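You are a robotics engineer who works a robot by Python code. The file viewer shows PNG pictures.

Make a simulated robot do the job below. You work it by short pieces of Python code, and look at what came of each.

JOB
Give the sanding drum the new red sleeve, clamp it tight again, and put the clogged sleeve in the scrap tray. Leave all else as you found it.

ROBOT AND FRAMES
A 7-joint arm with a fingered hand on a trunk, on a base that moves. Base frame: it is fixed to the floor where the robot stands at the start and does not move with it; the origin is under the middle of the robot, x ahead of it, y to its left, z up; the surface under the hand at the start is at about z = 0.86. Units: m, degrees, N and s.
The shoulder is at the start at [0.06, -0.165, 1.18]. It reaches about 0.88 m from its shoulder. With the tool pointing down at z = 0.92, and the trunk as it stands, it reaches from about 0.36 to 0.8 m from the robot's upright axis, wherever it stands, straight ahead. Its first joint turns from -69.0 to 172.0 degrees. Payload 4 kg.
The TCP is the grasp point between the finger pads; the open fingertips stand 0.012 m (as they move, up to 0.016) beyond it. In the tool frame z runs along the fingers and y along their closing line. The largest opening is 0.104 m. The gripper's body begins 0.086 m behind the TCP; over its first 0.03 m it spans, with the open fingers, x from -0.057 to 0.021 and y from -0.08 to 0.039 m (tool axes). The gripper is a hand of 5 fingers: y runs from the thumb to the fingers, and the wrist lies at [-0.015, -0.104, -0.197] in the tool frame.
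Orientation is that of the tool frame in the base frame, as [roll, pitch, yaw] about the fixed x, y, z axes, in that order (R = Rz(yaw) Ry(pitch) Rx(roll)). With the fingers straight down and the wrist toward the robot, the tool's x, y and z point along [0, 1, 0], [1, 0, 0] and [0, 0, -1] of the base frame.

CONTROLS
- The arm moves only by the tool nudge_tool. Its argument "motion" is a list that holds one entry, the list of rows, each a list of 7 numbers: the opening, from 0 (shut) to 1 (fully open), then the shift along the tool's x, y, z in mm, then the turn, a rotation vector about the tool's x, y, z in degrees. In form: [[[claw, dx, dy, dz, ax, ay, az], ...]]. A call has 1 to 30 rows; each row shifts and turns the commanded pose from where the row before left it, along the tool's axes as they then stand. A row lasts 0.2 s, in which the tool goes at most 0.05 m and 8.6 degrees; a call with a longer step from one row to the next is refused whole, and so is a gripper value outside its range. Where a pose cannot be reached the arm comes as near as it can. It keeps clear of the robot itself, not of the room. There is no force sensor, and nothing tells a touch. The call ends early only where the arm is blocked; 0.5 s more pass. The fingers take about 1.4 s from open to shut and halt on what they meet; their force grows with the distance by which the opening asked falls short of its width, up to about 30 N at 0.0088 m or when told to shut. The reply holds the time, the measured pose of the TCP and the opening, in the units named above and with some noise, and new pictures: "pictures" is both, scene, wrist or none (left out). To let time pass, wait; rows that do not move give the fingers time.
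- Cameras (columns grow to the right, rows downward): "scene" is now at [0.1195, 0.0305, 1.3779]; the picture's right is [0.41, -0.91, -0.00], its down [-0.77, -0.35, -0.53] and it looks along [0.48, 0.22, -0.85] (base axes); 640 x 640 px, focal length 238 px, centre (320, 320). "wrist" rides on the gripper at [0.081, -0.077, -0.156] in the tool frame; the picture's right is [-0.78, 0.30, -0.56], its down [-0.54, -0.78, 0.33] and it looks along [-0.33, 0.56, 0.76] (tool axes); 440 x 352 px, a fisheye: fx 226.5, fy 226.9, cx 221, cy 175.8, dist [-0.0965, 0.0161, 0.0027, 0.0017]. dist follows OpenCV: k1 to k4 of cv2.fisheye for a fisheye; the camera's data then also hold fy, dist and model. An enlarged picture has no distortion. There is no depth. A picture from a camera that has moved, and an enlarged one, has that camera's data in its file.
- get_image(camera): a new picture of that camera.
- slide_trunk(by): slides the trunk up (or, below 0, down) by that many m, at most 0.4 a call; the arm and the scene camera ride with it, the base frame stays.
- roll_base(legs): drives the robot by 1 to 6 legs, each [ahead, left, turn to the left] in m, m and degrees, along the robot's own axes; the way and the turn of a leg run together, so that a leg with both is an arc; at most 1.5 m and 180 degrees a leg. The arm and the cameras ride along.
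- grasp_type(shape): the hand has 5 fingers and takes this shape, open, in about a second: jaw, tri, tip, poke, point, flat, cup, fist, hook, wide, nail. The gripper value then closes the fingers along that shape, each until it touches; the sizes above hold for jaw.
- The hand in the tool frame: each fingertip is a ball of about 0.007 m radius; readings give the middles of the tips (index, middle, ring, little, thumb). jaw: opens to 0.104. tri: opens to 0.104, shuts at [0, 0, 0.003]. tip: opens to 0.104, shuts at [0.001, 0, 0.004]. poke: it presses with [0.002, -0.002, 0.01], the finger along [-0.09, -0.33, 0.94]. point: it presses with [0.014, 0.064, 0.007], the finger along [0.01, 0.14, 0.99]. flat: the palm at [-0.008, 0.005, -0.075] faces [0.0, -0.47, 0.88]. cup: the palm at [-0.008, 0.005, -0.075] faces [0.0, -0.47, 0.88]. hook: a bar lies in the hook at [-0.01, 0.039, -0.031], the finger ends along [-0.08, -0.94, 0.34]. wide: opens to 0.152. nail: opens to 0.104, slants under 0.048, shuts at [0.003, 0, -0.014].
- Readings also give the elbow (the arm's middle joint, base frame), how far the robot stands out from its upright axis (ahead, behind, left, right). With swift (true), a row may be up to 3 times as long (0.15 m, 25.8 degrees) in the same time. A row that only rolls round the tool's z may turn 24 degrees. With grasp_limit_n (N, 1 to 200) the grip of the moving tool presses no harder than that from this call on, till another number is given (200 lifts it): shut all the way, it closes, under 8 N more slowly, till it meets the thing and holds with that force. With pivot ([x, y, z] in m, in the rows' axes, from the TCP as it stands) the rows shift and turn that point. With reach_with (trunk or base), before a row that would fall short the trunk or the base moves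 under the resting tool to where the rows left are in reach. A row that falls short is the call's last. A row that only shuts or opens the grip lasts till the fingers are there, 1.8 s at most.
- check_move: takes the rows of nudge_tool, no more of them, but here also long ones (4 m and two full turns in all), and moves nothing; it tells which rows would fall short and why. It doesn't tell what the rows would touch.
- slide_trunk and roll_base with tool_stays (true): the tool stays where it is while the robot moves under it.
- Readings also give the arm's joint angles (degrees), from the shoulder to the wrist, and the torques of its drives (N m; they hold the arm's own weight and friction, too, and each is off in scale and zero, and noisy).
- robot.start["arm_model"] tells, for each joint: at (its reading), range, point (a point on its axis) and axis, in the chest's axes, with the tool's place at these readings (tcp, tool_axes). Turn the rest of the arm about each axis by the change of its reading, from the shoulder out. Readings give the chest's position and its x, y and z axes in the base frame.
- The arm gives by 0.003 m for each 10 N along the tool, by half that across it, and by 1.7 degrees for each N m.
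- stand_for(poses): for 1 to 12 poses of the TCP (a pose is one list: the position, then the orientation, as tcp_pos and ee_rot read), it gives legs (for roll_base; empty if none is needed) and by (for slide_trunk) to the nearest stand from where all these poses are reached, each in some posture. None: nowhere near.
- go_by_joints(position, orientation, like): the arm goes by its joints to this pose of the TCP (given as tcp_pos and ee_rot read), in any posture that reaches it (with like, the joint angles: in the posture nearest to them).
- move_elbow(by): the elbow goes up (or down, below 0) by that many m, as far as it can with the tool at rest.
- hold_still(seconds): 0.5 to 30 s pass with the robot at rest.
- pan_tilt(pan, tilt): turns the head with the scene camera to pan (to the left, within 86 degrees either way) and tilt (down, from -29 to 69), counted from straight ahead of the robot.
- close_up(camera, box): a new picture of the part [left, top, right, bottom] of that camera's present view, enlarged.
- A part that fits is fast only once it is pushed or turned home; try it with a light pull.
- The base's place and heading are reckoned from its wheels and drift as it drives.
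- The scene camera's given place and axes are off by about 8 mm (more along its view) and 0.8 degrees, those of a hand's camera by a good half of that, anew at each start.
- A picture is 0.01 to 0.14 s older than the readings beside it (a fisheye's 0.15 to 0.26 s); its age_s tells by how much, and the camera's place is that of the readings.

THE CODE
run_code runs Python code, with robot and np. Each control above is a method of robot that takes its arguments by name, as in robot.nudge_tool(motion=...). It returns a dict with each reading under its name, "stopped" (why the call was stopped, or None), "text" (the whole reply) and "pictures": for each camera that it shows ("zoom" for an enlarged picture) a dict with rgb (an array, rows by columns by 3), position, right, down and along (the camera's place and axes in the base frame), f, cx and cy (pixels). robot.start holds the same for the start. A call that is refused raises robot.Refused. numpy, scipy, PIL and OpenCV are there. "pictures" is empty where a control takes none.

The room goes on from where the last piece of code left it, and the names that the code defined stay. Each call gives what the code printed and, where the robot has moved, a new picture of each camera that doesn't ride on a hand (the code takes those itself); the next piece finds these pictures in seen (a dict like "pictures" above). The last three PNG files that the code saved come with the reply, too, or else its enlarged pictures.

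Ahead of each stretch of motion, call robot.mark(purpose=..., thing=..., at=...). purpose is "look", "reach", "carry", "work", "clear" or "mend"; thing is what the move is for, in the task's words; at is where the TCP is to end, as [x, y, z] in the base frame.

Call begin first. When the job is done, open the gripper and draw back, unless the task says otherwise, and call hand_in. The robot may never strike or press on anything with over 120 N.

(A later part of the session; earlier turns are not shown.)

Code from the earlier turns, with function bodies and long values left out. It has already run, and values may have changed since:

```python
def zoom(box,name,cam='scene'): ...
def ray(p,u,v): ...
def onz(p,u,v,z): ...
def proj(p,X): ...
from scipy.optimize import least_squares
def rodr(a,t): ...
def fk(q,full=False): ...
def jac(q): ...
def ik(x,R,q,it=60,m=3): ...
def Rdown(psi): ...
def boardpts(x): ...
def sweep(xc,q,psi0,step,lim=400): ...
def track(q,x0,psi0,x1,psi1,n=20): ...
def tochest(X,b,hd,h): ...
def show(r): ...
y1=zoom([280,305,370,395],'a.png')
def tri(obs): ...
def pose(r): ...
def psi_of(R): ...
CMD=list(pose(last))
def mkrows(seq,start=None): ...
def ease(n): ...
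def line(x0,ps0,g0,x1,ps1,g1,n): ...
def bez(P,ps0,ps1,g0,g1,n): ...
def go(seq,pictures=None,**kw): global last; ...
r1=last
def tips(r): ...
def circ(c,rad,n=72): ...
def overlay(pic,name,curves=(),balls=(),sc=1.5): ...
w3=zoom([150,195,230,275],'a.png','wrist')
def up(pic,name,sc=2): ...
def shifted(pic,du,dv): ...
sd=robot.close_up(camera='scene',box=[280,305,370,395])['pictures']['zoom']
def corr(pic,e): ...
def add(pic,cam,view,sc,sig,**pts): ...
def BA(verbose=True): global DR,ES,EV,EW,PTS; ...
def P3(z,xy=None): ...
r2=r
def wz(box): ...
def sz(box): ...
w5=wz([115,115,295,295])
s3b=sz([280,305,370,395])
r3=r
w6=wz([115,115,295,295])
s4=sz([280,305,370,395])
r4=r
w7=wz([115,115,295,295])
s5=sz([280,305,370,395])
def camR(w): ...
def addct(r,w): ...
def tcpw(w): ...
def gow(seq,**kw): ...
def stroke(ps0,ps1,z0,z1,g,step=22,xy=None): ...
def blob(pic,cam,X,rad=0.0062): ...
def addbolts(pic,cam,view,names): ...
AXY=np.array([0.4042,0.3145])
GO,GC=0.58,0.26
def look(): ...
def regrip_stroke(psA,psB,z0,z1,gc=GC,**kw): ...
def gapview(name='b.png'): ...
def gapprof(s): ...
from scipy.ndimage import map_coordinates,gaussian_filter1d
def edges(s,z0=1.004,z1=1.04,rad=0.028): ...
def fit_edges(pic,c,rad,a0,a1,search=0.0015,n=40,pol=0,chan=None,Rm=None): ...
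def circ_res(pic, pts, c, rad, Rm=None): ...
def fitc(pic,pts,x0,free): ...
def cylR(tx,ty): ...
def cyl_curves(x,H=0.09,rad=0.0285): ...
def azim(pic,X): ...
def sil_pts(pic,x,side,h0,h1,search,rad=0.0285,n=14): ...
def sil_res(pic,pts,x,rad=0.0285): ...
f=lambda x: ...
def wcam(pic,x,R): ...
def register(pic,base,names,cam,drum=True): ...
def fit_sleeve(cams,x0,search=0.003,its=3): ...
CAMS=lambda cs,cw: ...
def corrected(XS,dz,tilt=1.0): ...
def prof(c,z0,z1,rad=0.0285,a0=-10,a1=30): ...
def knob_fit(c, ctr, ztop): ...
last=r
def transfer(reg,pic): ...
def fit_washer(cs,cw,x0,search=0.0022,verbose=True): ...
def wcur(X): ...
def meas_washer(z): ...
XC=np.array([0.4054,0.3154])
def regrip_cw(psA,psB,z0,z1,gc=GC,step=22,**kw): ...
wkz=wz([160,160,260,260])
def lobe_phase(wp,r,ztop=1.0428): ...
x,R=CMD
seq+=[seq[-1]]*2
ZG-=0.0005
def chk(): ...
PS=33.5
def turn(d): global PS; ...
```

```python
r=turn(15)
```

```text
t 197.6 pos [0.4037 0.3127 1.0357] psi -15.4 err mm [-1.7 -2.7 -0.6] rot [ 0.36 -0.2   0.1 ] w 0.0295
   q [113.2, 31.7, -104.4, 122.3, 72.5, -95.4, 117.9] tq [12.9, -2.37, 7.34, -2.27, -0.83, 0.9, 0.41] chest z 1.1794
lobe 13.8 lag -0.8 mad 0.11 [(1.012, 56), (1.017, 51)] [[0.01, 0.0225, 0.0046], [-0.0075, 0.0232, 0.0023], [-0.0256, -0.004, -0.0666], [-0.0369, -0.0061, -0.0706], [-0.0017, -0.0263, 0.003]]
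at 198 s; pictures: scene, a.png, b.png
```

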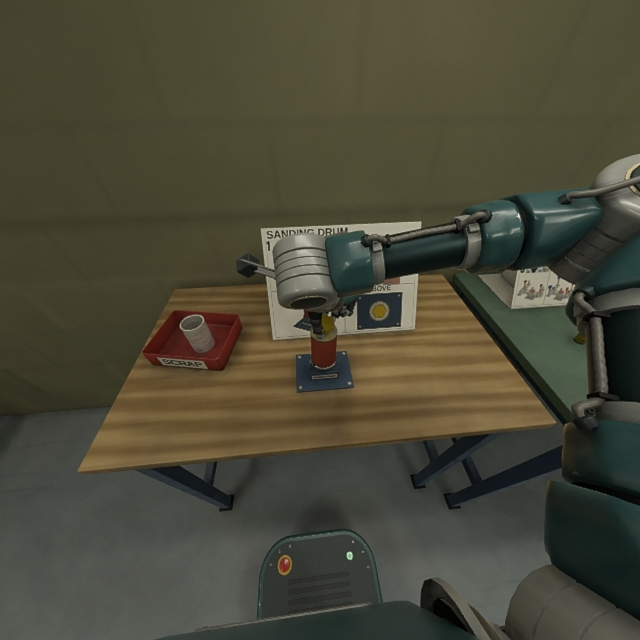

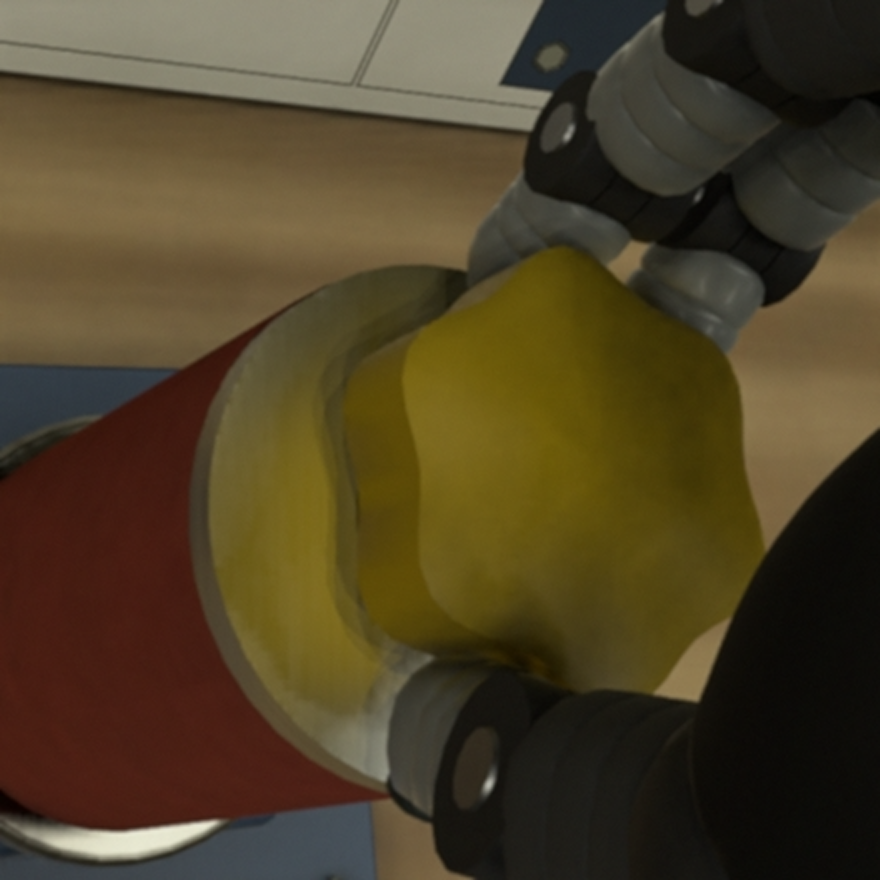

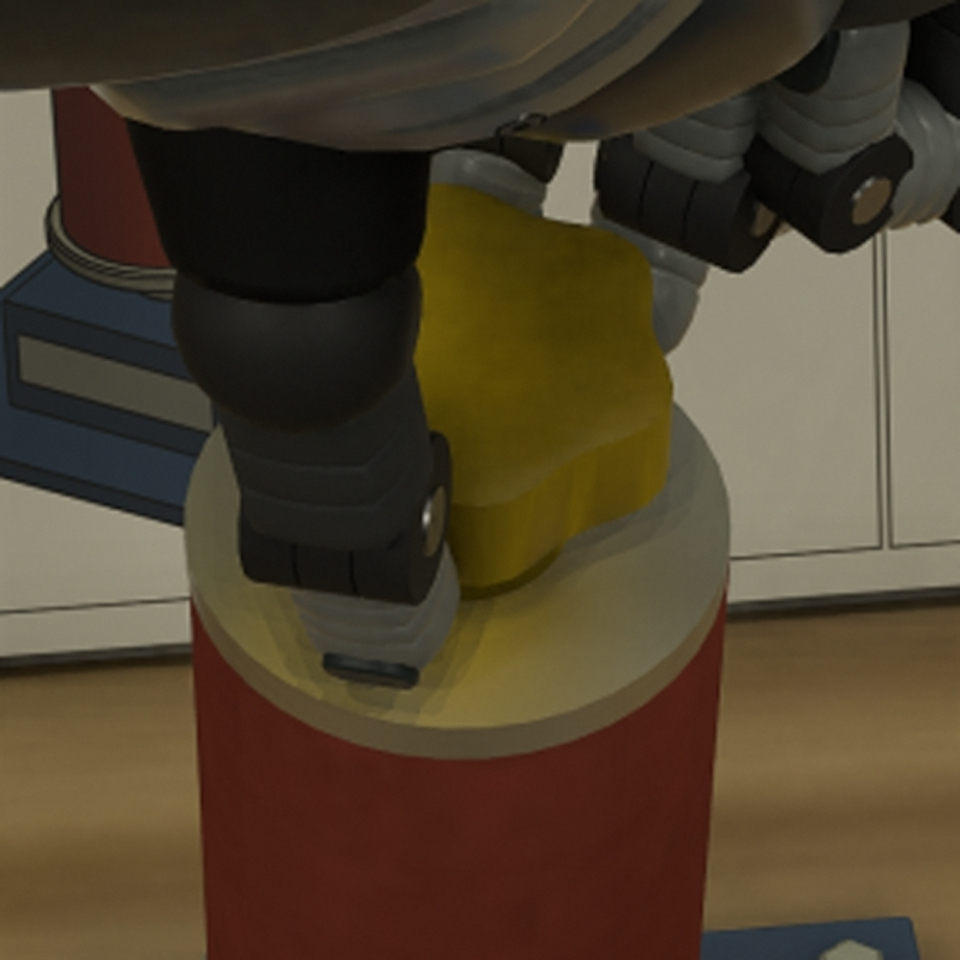

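```python
r=turn(18)
```

```text
t 198.5 pos [0.4044 0.3125 1.0355] psi -32.7 err mm [-1.  -2.9 -0.8] rot [ 0.23 -0.39  0.8 ] w 0.0286
   q [115.4, 25.5, -107.5, 116.8, 80.8, -100.5, 133.4] tq [15.02, -0.71, 6.68, -2.74, -0.94, 0.02, 0.54] chest z 1.1801
lobe 2.8 lag 5.5 mad 0.12 [(1.0119, 57), (1.0169, 34)] [[0.01, 0.0225, 0.0046], [-0.009, 0.0237, 0.0036], [-0.0256, -0.004, -0.0666], [-0.0369, -0.0061, -0.0706], [-0.0033, -0.026, 0.0022]]
at 198 s; pictures: scene, a.png, b.png
```

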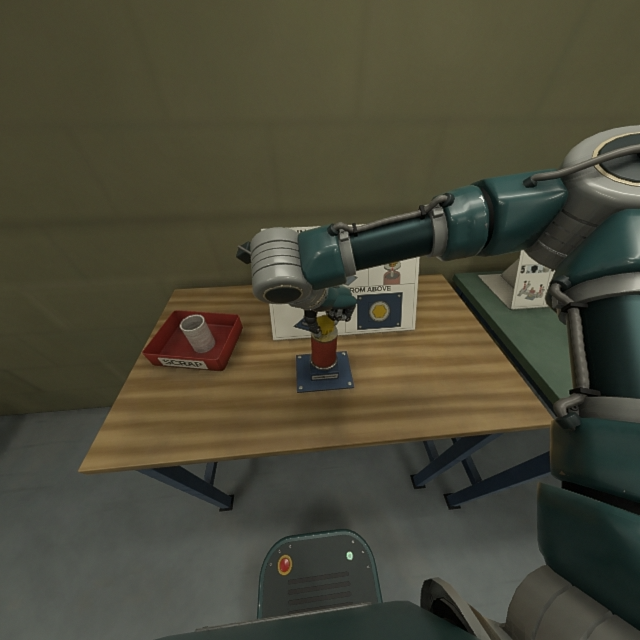

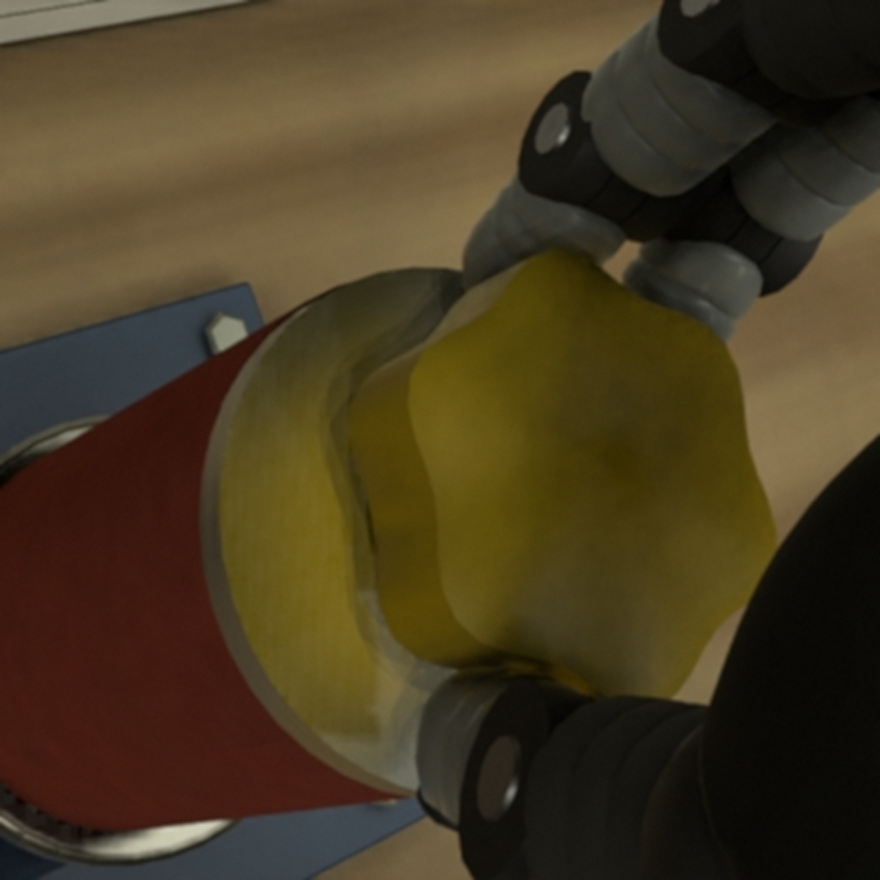

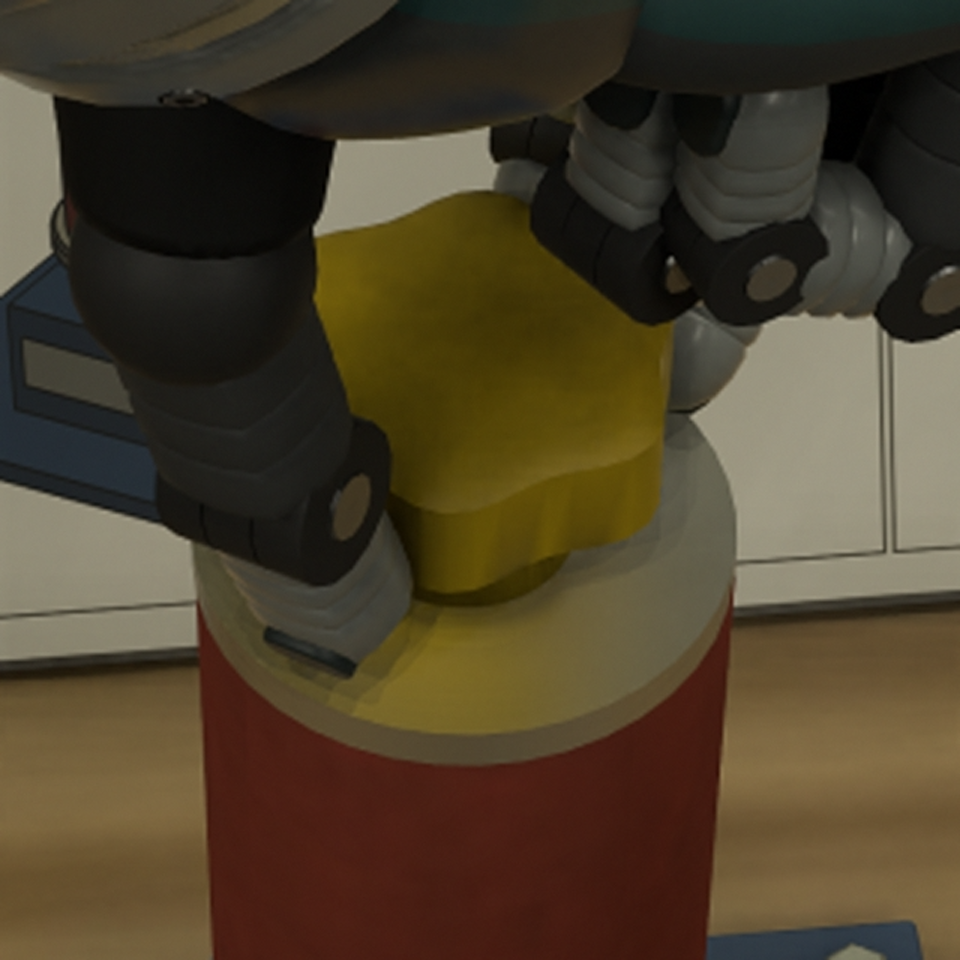

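```python
r=turn(9)
```

```text
t 199.3 pos [0.4048 0.3129 1.0355] psi -41.5 err mm [-0.6 -2.5 -0.8] rot [ 0.3  -0.41  1.  ] w 0.0287
   q [118.0, 22.4, -110.9, 113.8, 86.4, -100.4, 140.5] tq [14.67, 0.39, 6.44, -2.88, -0.51, -0.22, 0.61] chest z 1.1807
lobe 54.3 lag 5.8 mad 0.20 [(1.0119, 58), (1.0169, 39)] [[0.009, 0.0232, 0.0043], [-0.009, 0.0237, 0.0036], [-0.0256, -0.004, -0.0666], [-0.0369, -0.0061, -0.0706], [-0.0033, -0.026, 0.0022]]
at 199 s; pictures: scene, a.png, b.png
```

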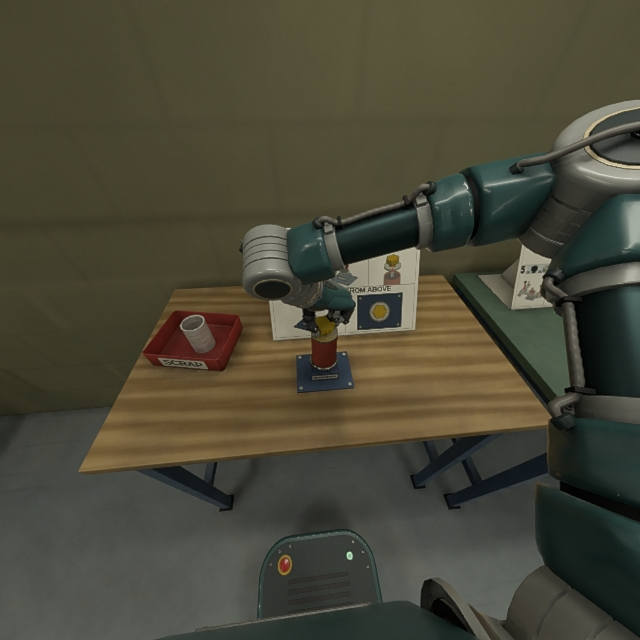

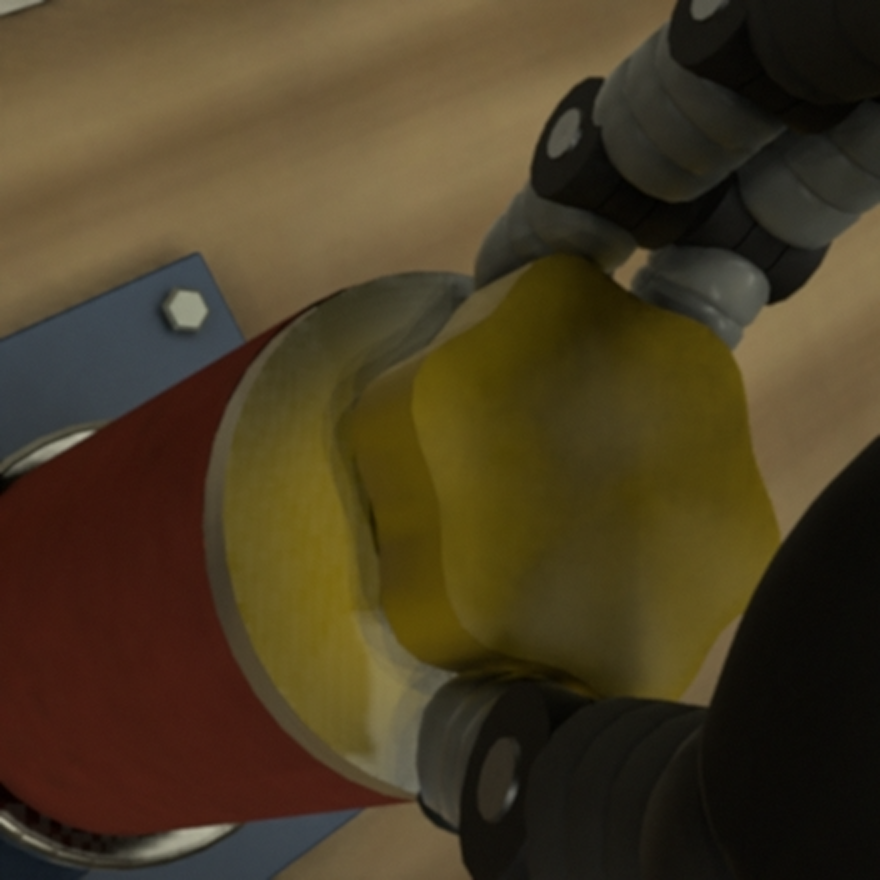

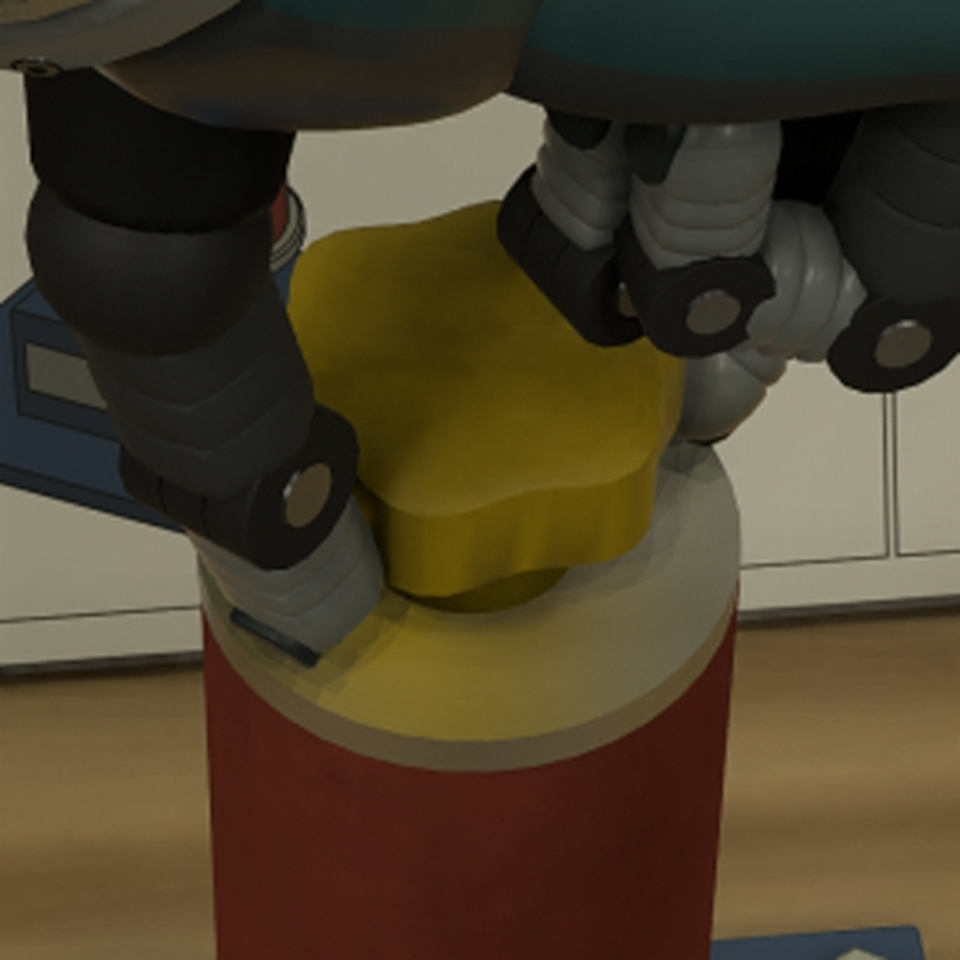

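```python
r=turn(13)
```

```text
t 200.2 pos [0.4064 0.3159 1.0352] psi -54.5 err mm [ 1.   0.5 -1.1] rot [ 0.2  -0.11  1.  ] w 0.0287
   q [119.7, 18.3, -114.0, 108.0, 94.7, -101.5, 149.4] tq [13.69, 0.39, 5.63, -1.67, 1.02, -0.65, 0.51] chest z 1.1812
lobe 48.1 lag 12.6 mad 0.12 [(1.0119, 66), (1.0168, 48)] [[0.0092, 0.0215, 0.0029], [-0.0084, 0.025, 0.0039], [-0.0256, -0.004, -0.0666], [-0.0369, -0.0061, -0.0706], [-0.0016, -0.0259, 0.0029]]
at 200 s; pictures: scene, a.png, b.png
```

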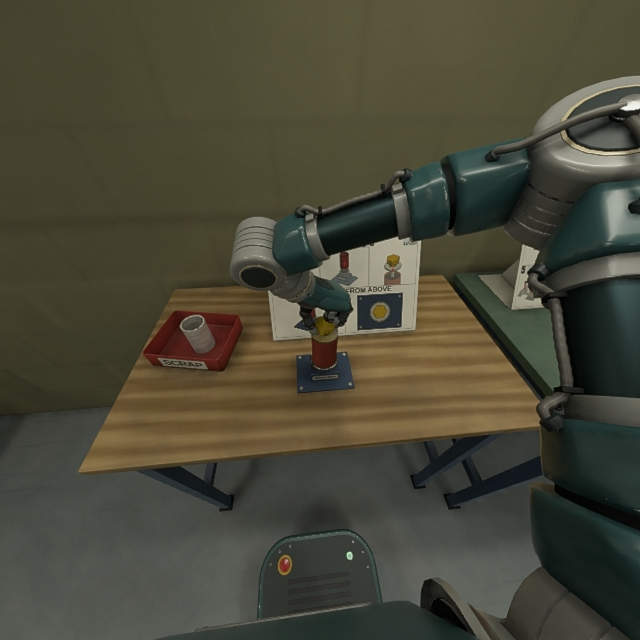

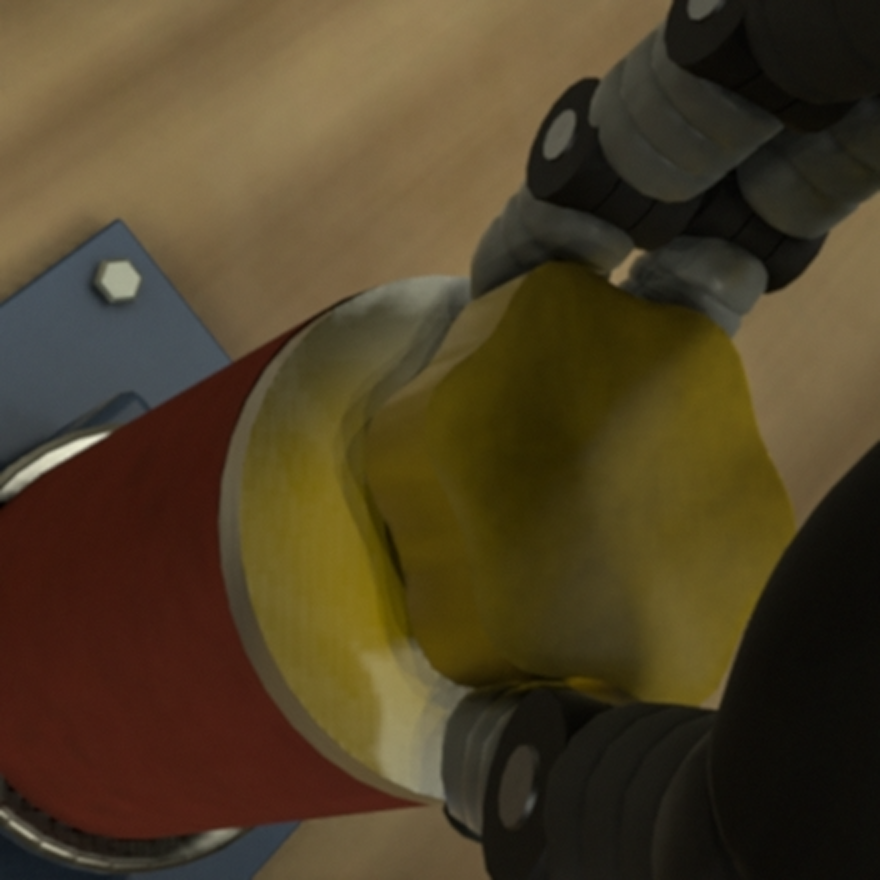

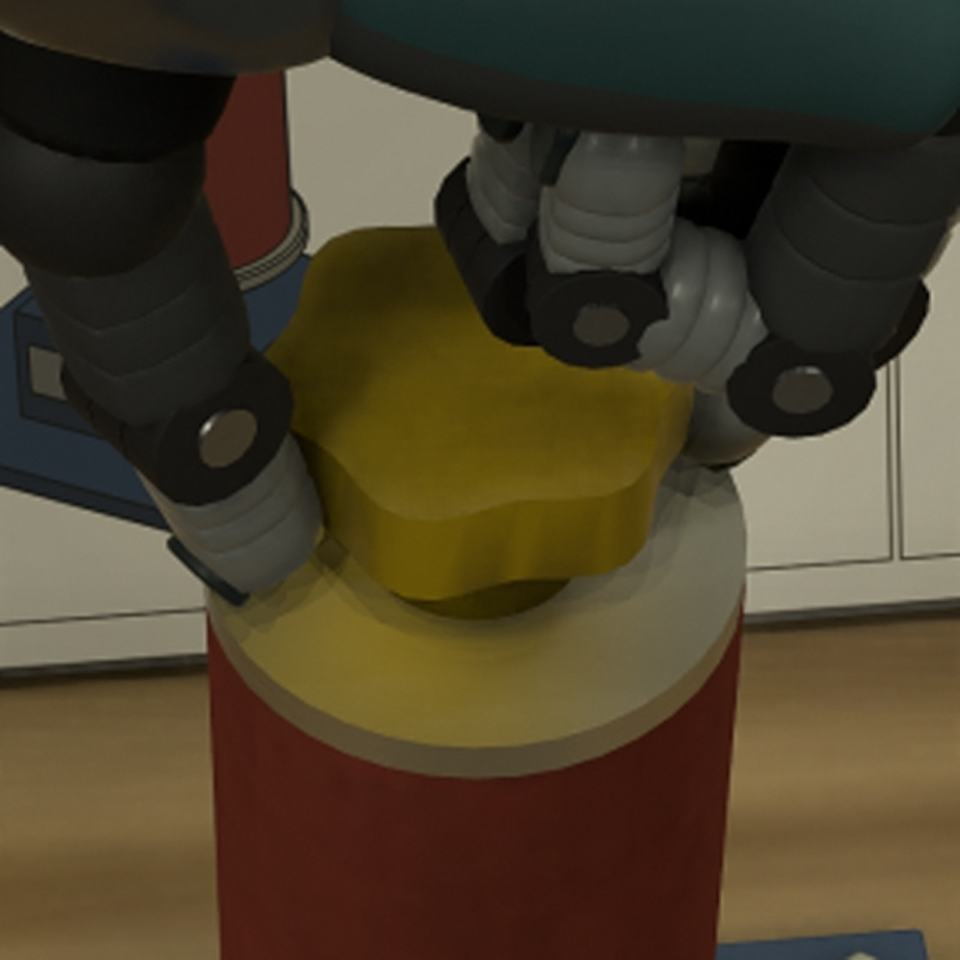

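```python
r=turn(8)
def fine(pic,names,z0,z1):
    c=register(pic,corr(pic,ES),names,'s',None);az=azim(c,P3(1.0));zs=np.arange(z0,z1,0.00002);im=c['rgb'].astype(float);out=[]
    for z in zs:
        a=np.radians(az+np.linspace(-15,30,45));uv=proj(c,np.c_[AXY[0]+0.0286*np.cos(a),AXY[1]+0.0286*np.sin(a),0*a+z])
        out.append([map_coordinates(im[...,k],[uv[:,1]-.5,uv[:,0]-.5],order=1).mean() for k in range(3)])
    g=np.abs(gaussian_filter1d(np.array(out),12,axis=0,order=1,mode='nearest')).sum(1);return round(float(zs[g.argmax()]),5)
B4=['bBL','bBR','bFL','bFR']
now=sz([280,305,370,395])
print('washer top: start',fine(y1,B4,1.015,1.019),fine(sd,B4,1.015,1.019),fine(s3b,B4,1.015,1.019),fine(s4,B4,1.015,1.019),'after 40 deg loose',fine(s5,B4,1.015,1.019),'now',fine(now,B4,1.015,1.019))
print('first loosening:',lobe_phase(w6,r3),lobe_phase(w7,r4))
```

```text
t 201.2 pos [0.4065 0.3159 1.0353] psi -61.8 err mm [ 1.1  0.5 -1. ] rot [ 0.27 -0.31  1.7 ] w 0.0273
   q [122.4, 15.7, -117.7, 105.3, 100.5, -100.0, 154.3] tq [14.64, 1.57, 5.31, -1.44, 1.39, -1.49, 0.49] chest z 1.1811
lobe 51.0 lag 22.8 mad 0.58 [(1.0119, 68), (1.0168, 54)] [[0.0097, 0.0219, 0.0043], [-0.0114, 0.0248, 0.0039], [-0.0256, -0.004, -0.0666], [-0.0369, -0.0061, -0.0706], [-0.0028, -0.0253, 0.003]]
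s reg [-0.     -0.     -0.0001 -0.0002 -0.0002 -0.0001] 4 res [ 0.1 -0.1 -0.2  0.2 -0.2  0.1  0.3 -0.2]
s reg [ 0.     -0.      0.0002 -0.0002 -0.0001 -0.0002] 4 res [ 0.2  0.1 -0.2  0.2 -0.1 -0.1  0.1 -0.2]
s reg [ 0.     -0.0001  0.0002 -0.0001 -0.0002 -0.0004] 4 res [ 0.   0.2 -0.2  0.4 -0.1 -0.2  0.3 -0.3]
s reg [ 0.     -0.0001  0.0001 -0.0001 -0.0001 -0.0003] 4 res [-0.   0.  -0.2  0.3 -0.  -0.1  0.3 -0.2]
s reg [ 0.     -0.      0.0001 -0.0001 -0.0002 -0.0004] 4 res [ 0.   0.  -0.3  0.2 -0.  -0.1  0.2 -0.2]
s reg [ 0.0001 -0.0001  0.0001 -0.0001 -0.0001 -0.0006] 4 res [-0.   0.  -0.1  0.4  0.  -0.   0.2 -0.4]
washer top: start 1.01686 1.01684 1.01698 1.01698 after 40 deg loose 1.0171 now 1.01686
first loosening: lobe 43.6 lag -0.0 mad 0.18 lobe 20.5 lag -2.7 mad 0.11
at 201 s; pictures: scene, a.png, b.png
```

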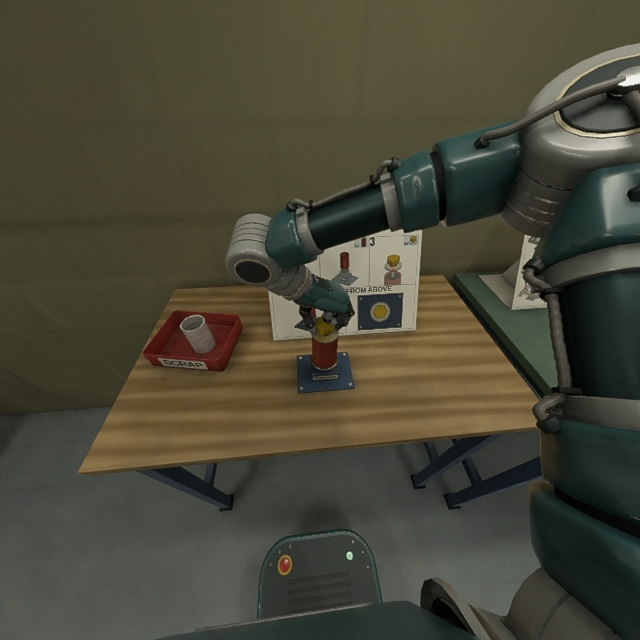

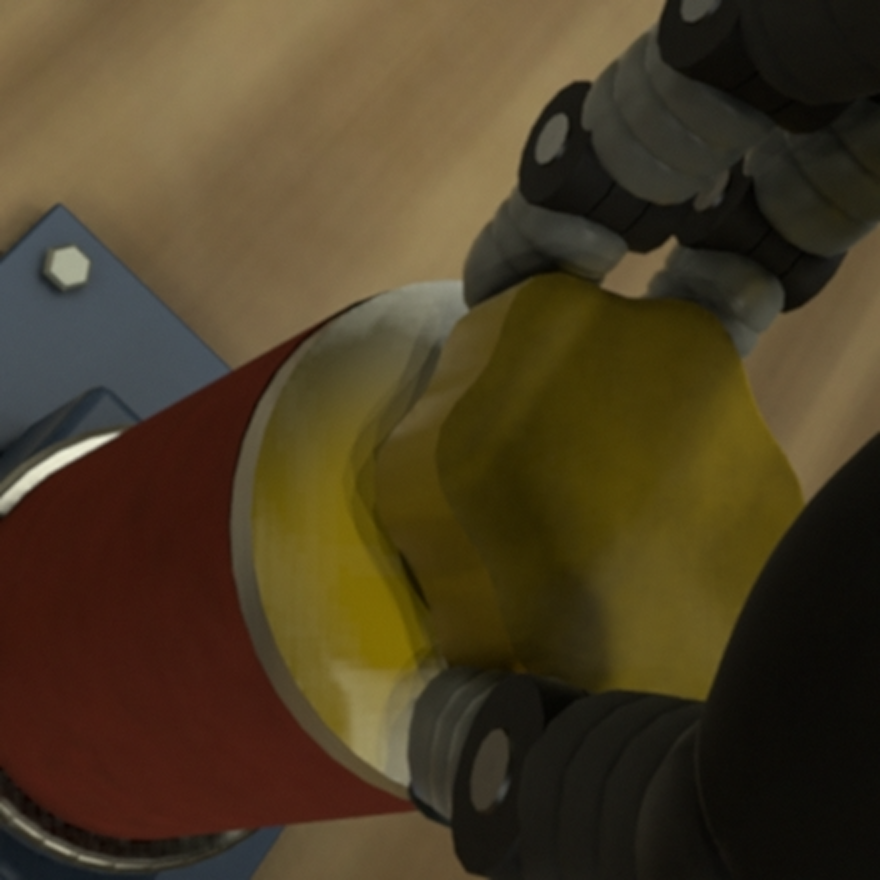

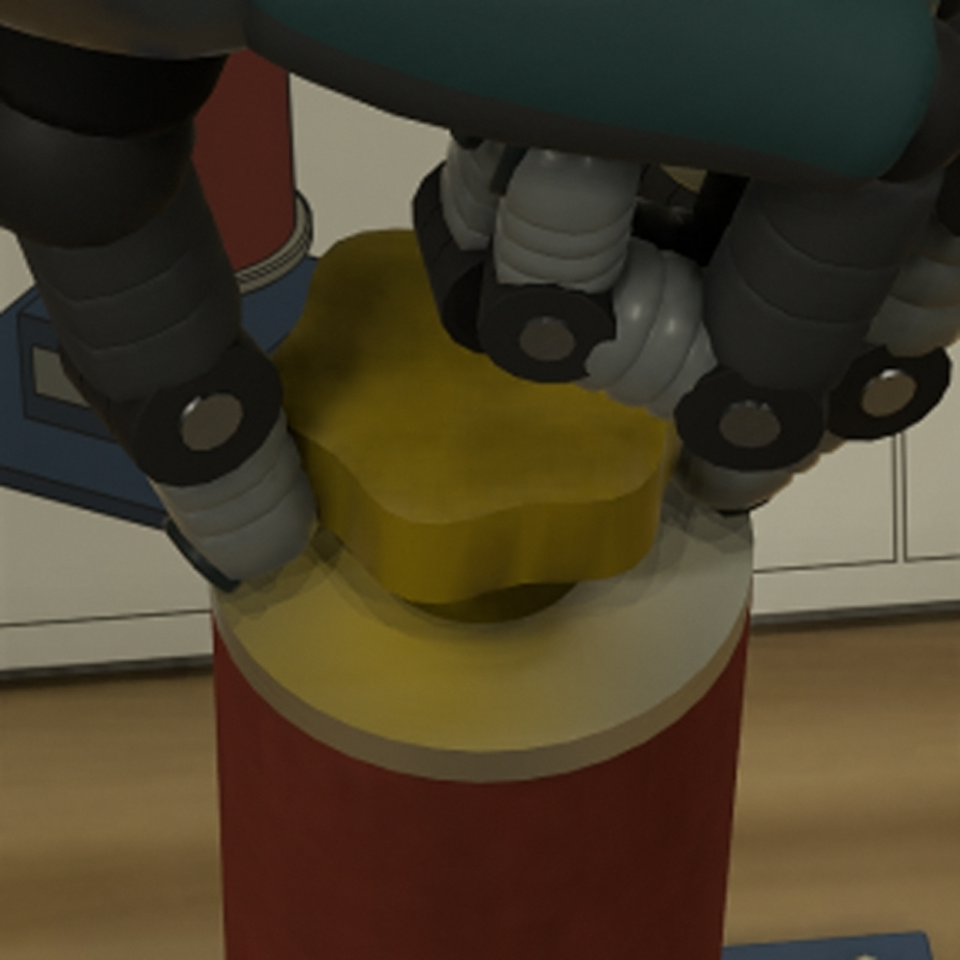

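```python
END=np.array([0.38,0.17,1.17])
robot.mark(purpose='clear',thing='clamp knob',at=list(END))
x,R=CMD
seq=[(x,R,0.65),(x+[0,0,0.008],R,0.68),(x+[0,0,0.025],R,0.72)]
seq+=bez([x+[0,0,0.025],x+[0,0,0.11],END+[0,0.05,0],END],PS,-5,0.72,1.0,10)
t=robot.check_move(motion=[mkrows(seq)])['text'];print(t)
assert t.startswith('every')
r=go(seq+[seq[-1]])
f1=sz([280,305,370,395]);f2=sz([130,205,460,430])
print('washer top',fine(f1,B4,1.015,1.019));knob_fit(corr(sz([301,305,349,353]),ES),P3(1.0427),1.0427)
up(f1,'a.png',1.5);up(f2,'b.png',1.5)
```

```text
every row is in reach
fingertips at the last pose, as now bent (base frame): [[0.401, 0.177, 1.165], [0.402, 0.156, 1.165], [0.373, 0.145, 1.235], [0.37, 0.133, 1.239], [0.354, 0.168, 1.166]]
t 205.5 pos [0.379  0.1704 1.1699] psi -5.2 err mm [-1.   0.4 -0.1] rot [ 0.1  -0.01 -0.2 ] w 0.0991
   q [144.6, 60.0, -110.7, 130.3, 90.4, -91.6, 84.0] tq [7.72, -5.5, 4.99, -3.78, -0.88, 0.16, 0.0] chest z 1.18
s reg [ 0.     -0.0001  0.     -0.0002 -0.0002  0.0002] 4 res [-0.2  0.1 -0.2  0.4 -0.1 -0.4  0.5 -0.1]
washer top 1.01694
knob [0.4048 0.3146 0.0211 0.0015] lobe at 49.84799921698004 groove at 19.847999216980043 mad 0.03
at 205 s; pictures: scene, a.png, b.png
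```

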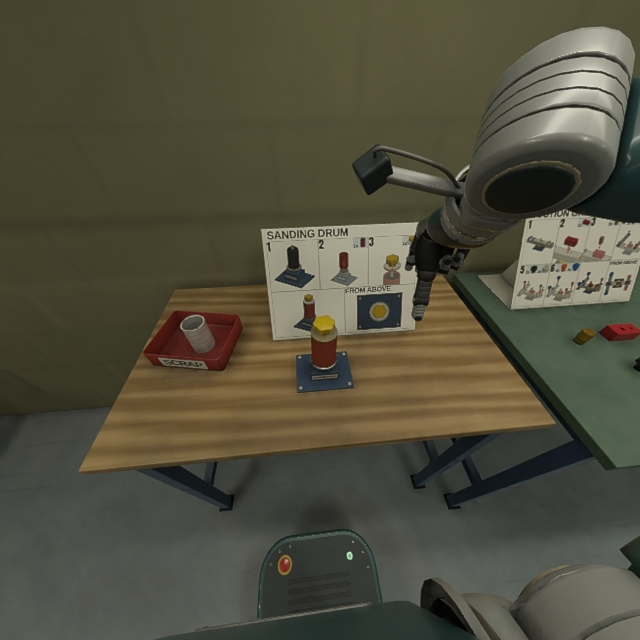

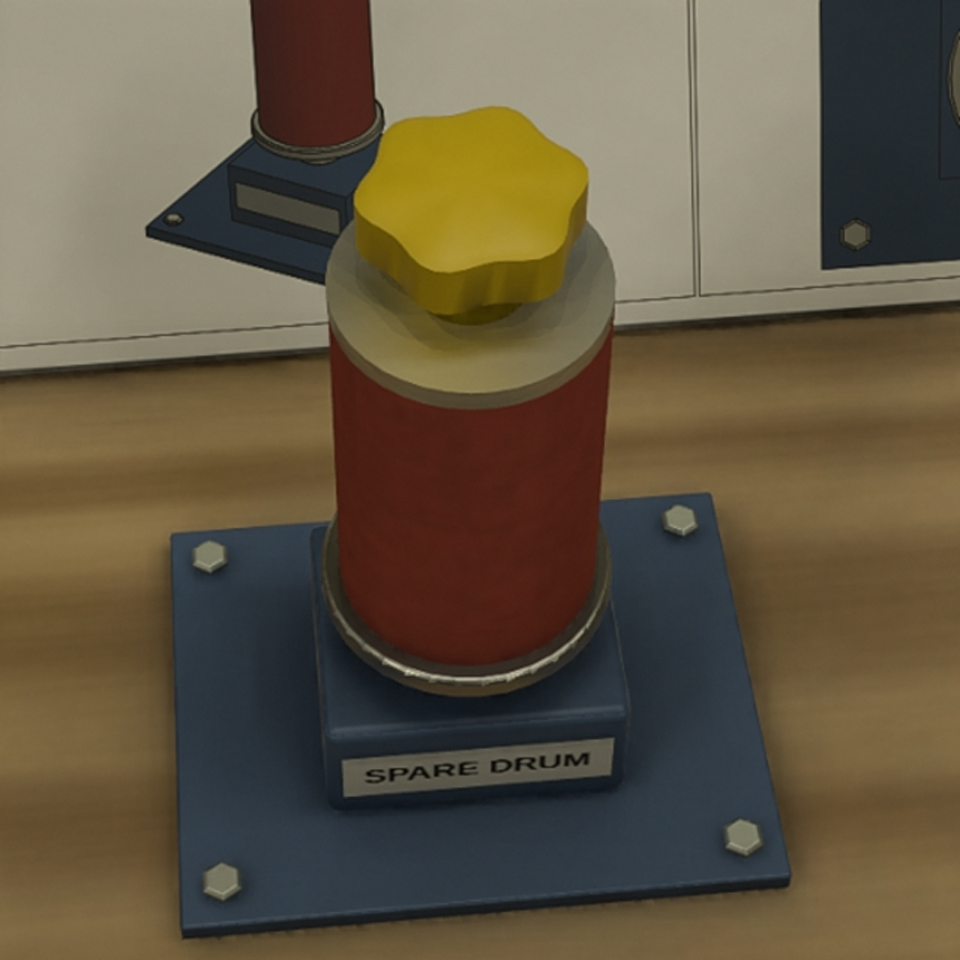

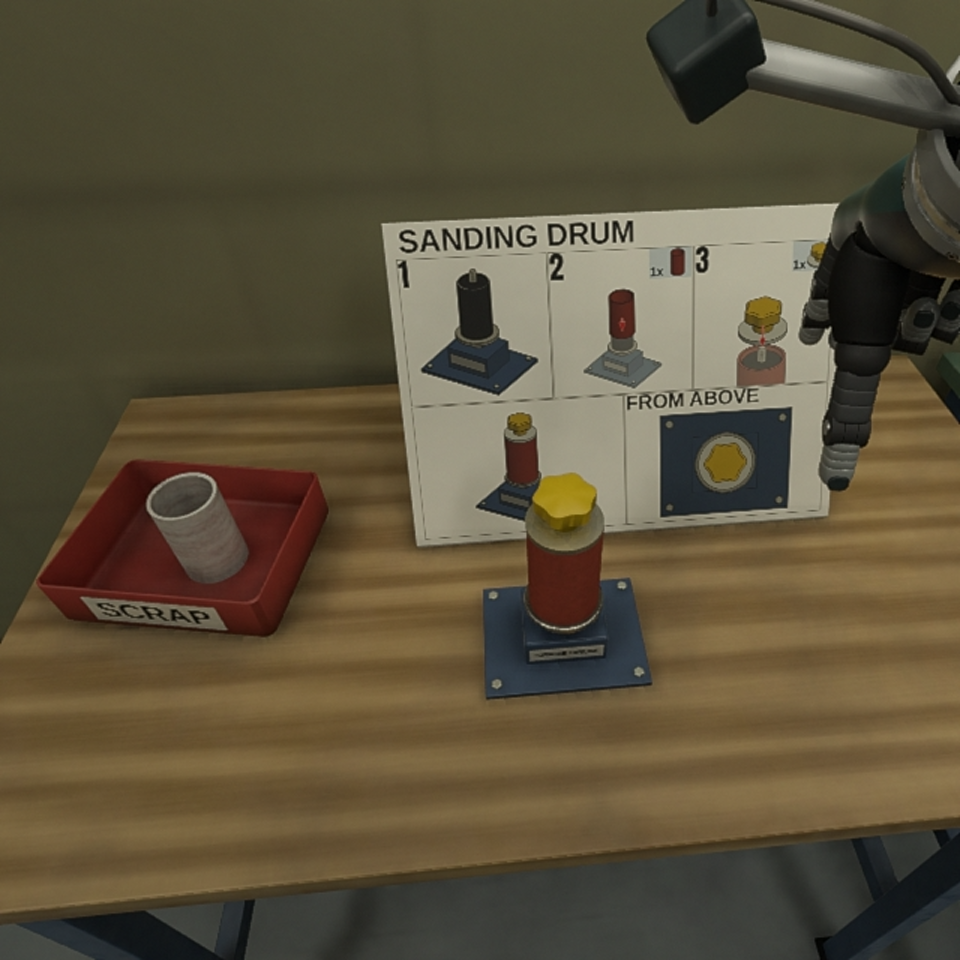

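Request:
hand_in()

```text
Handed in.
```

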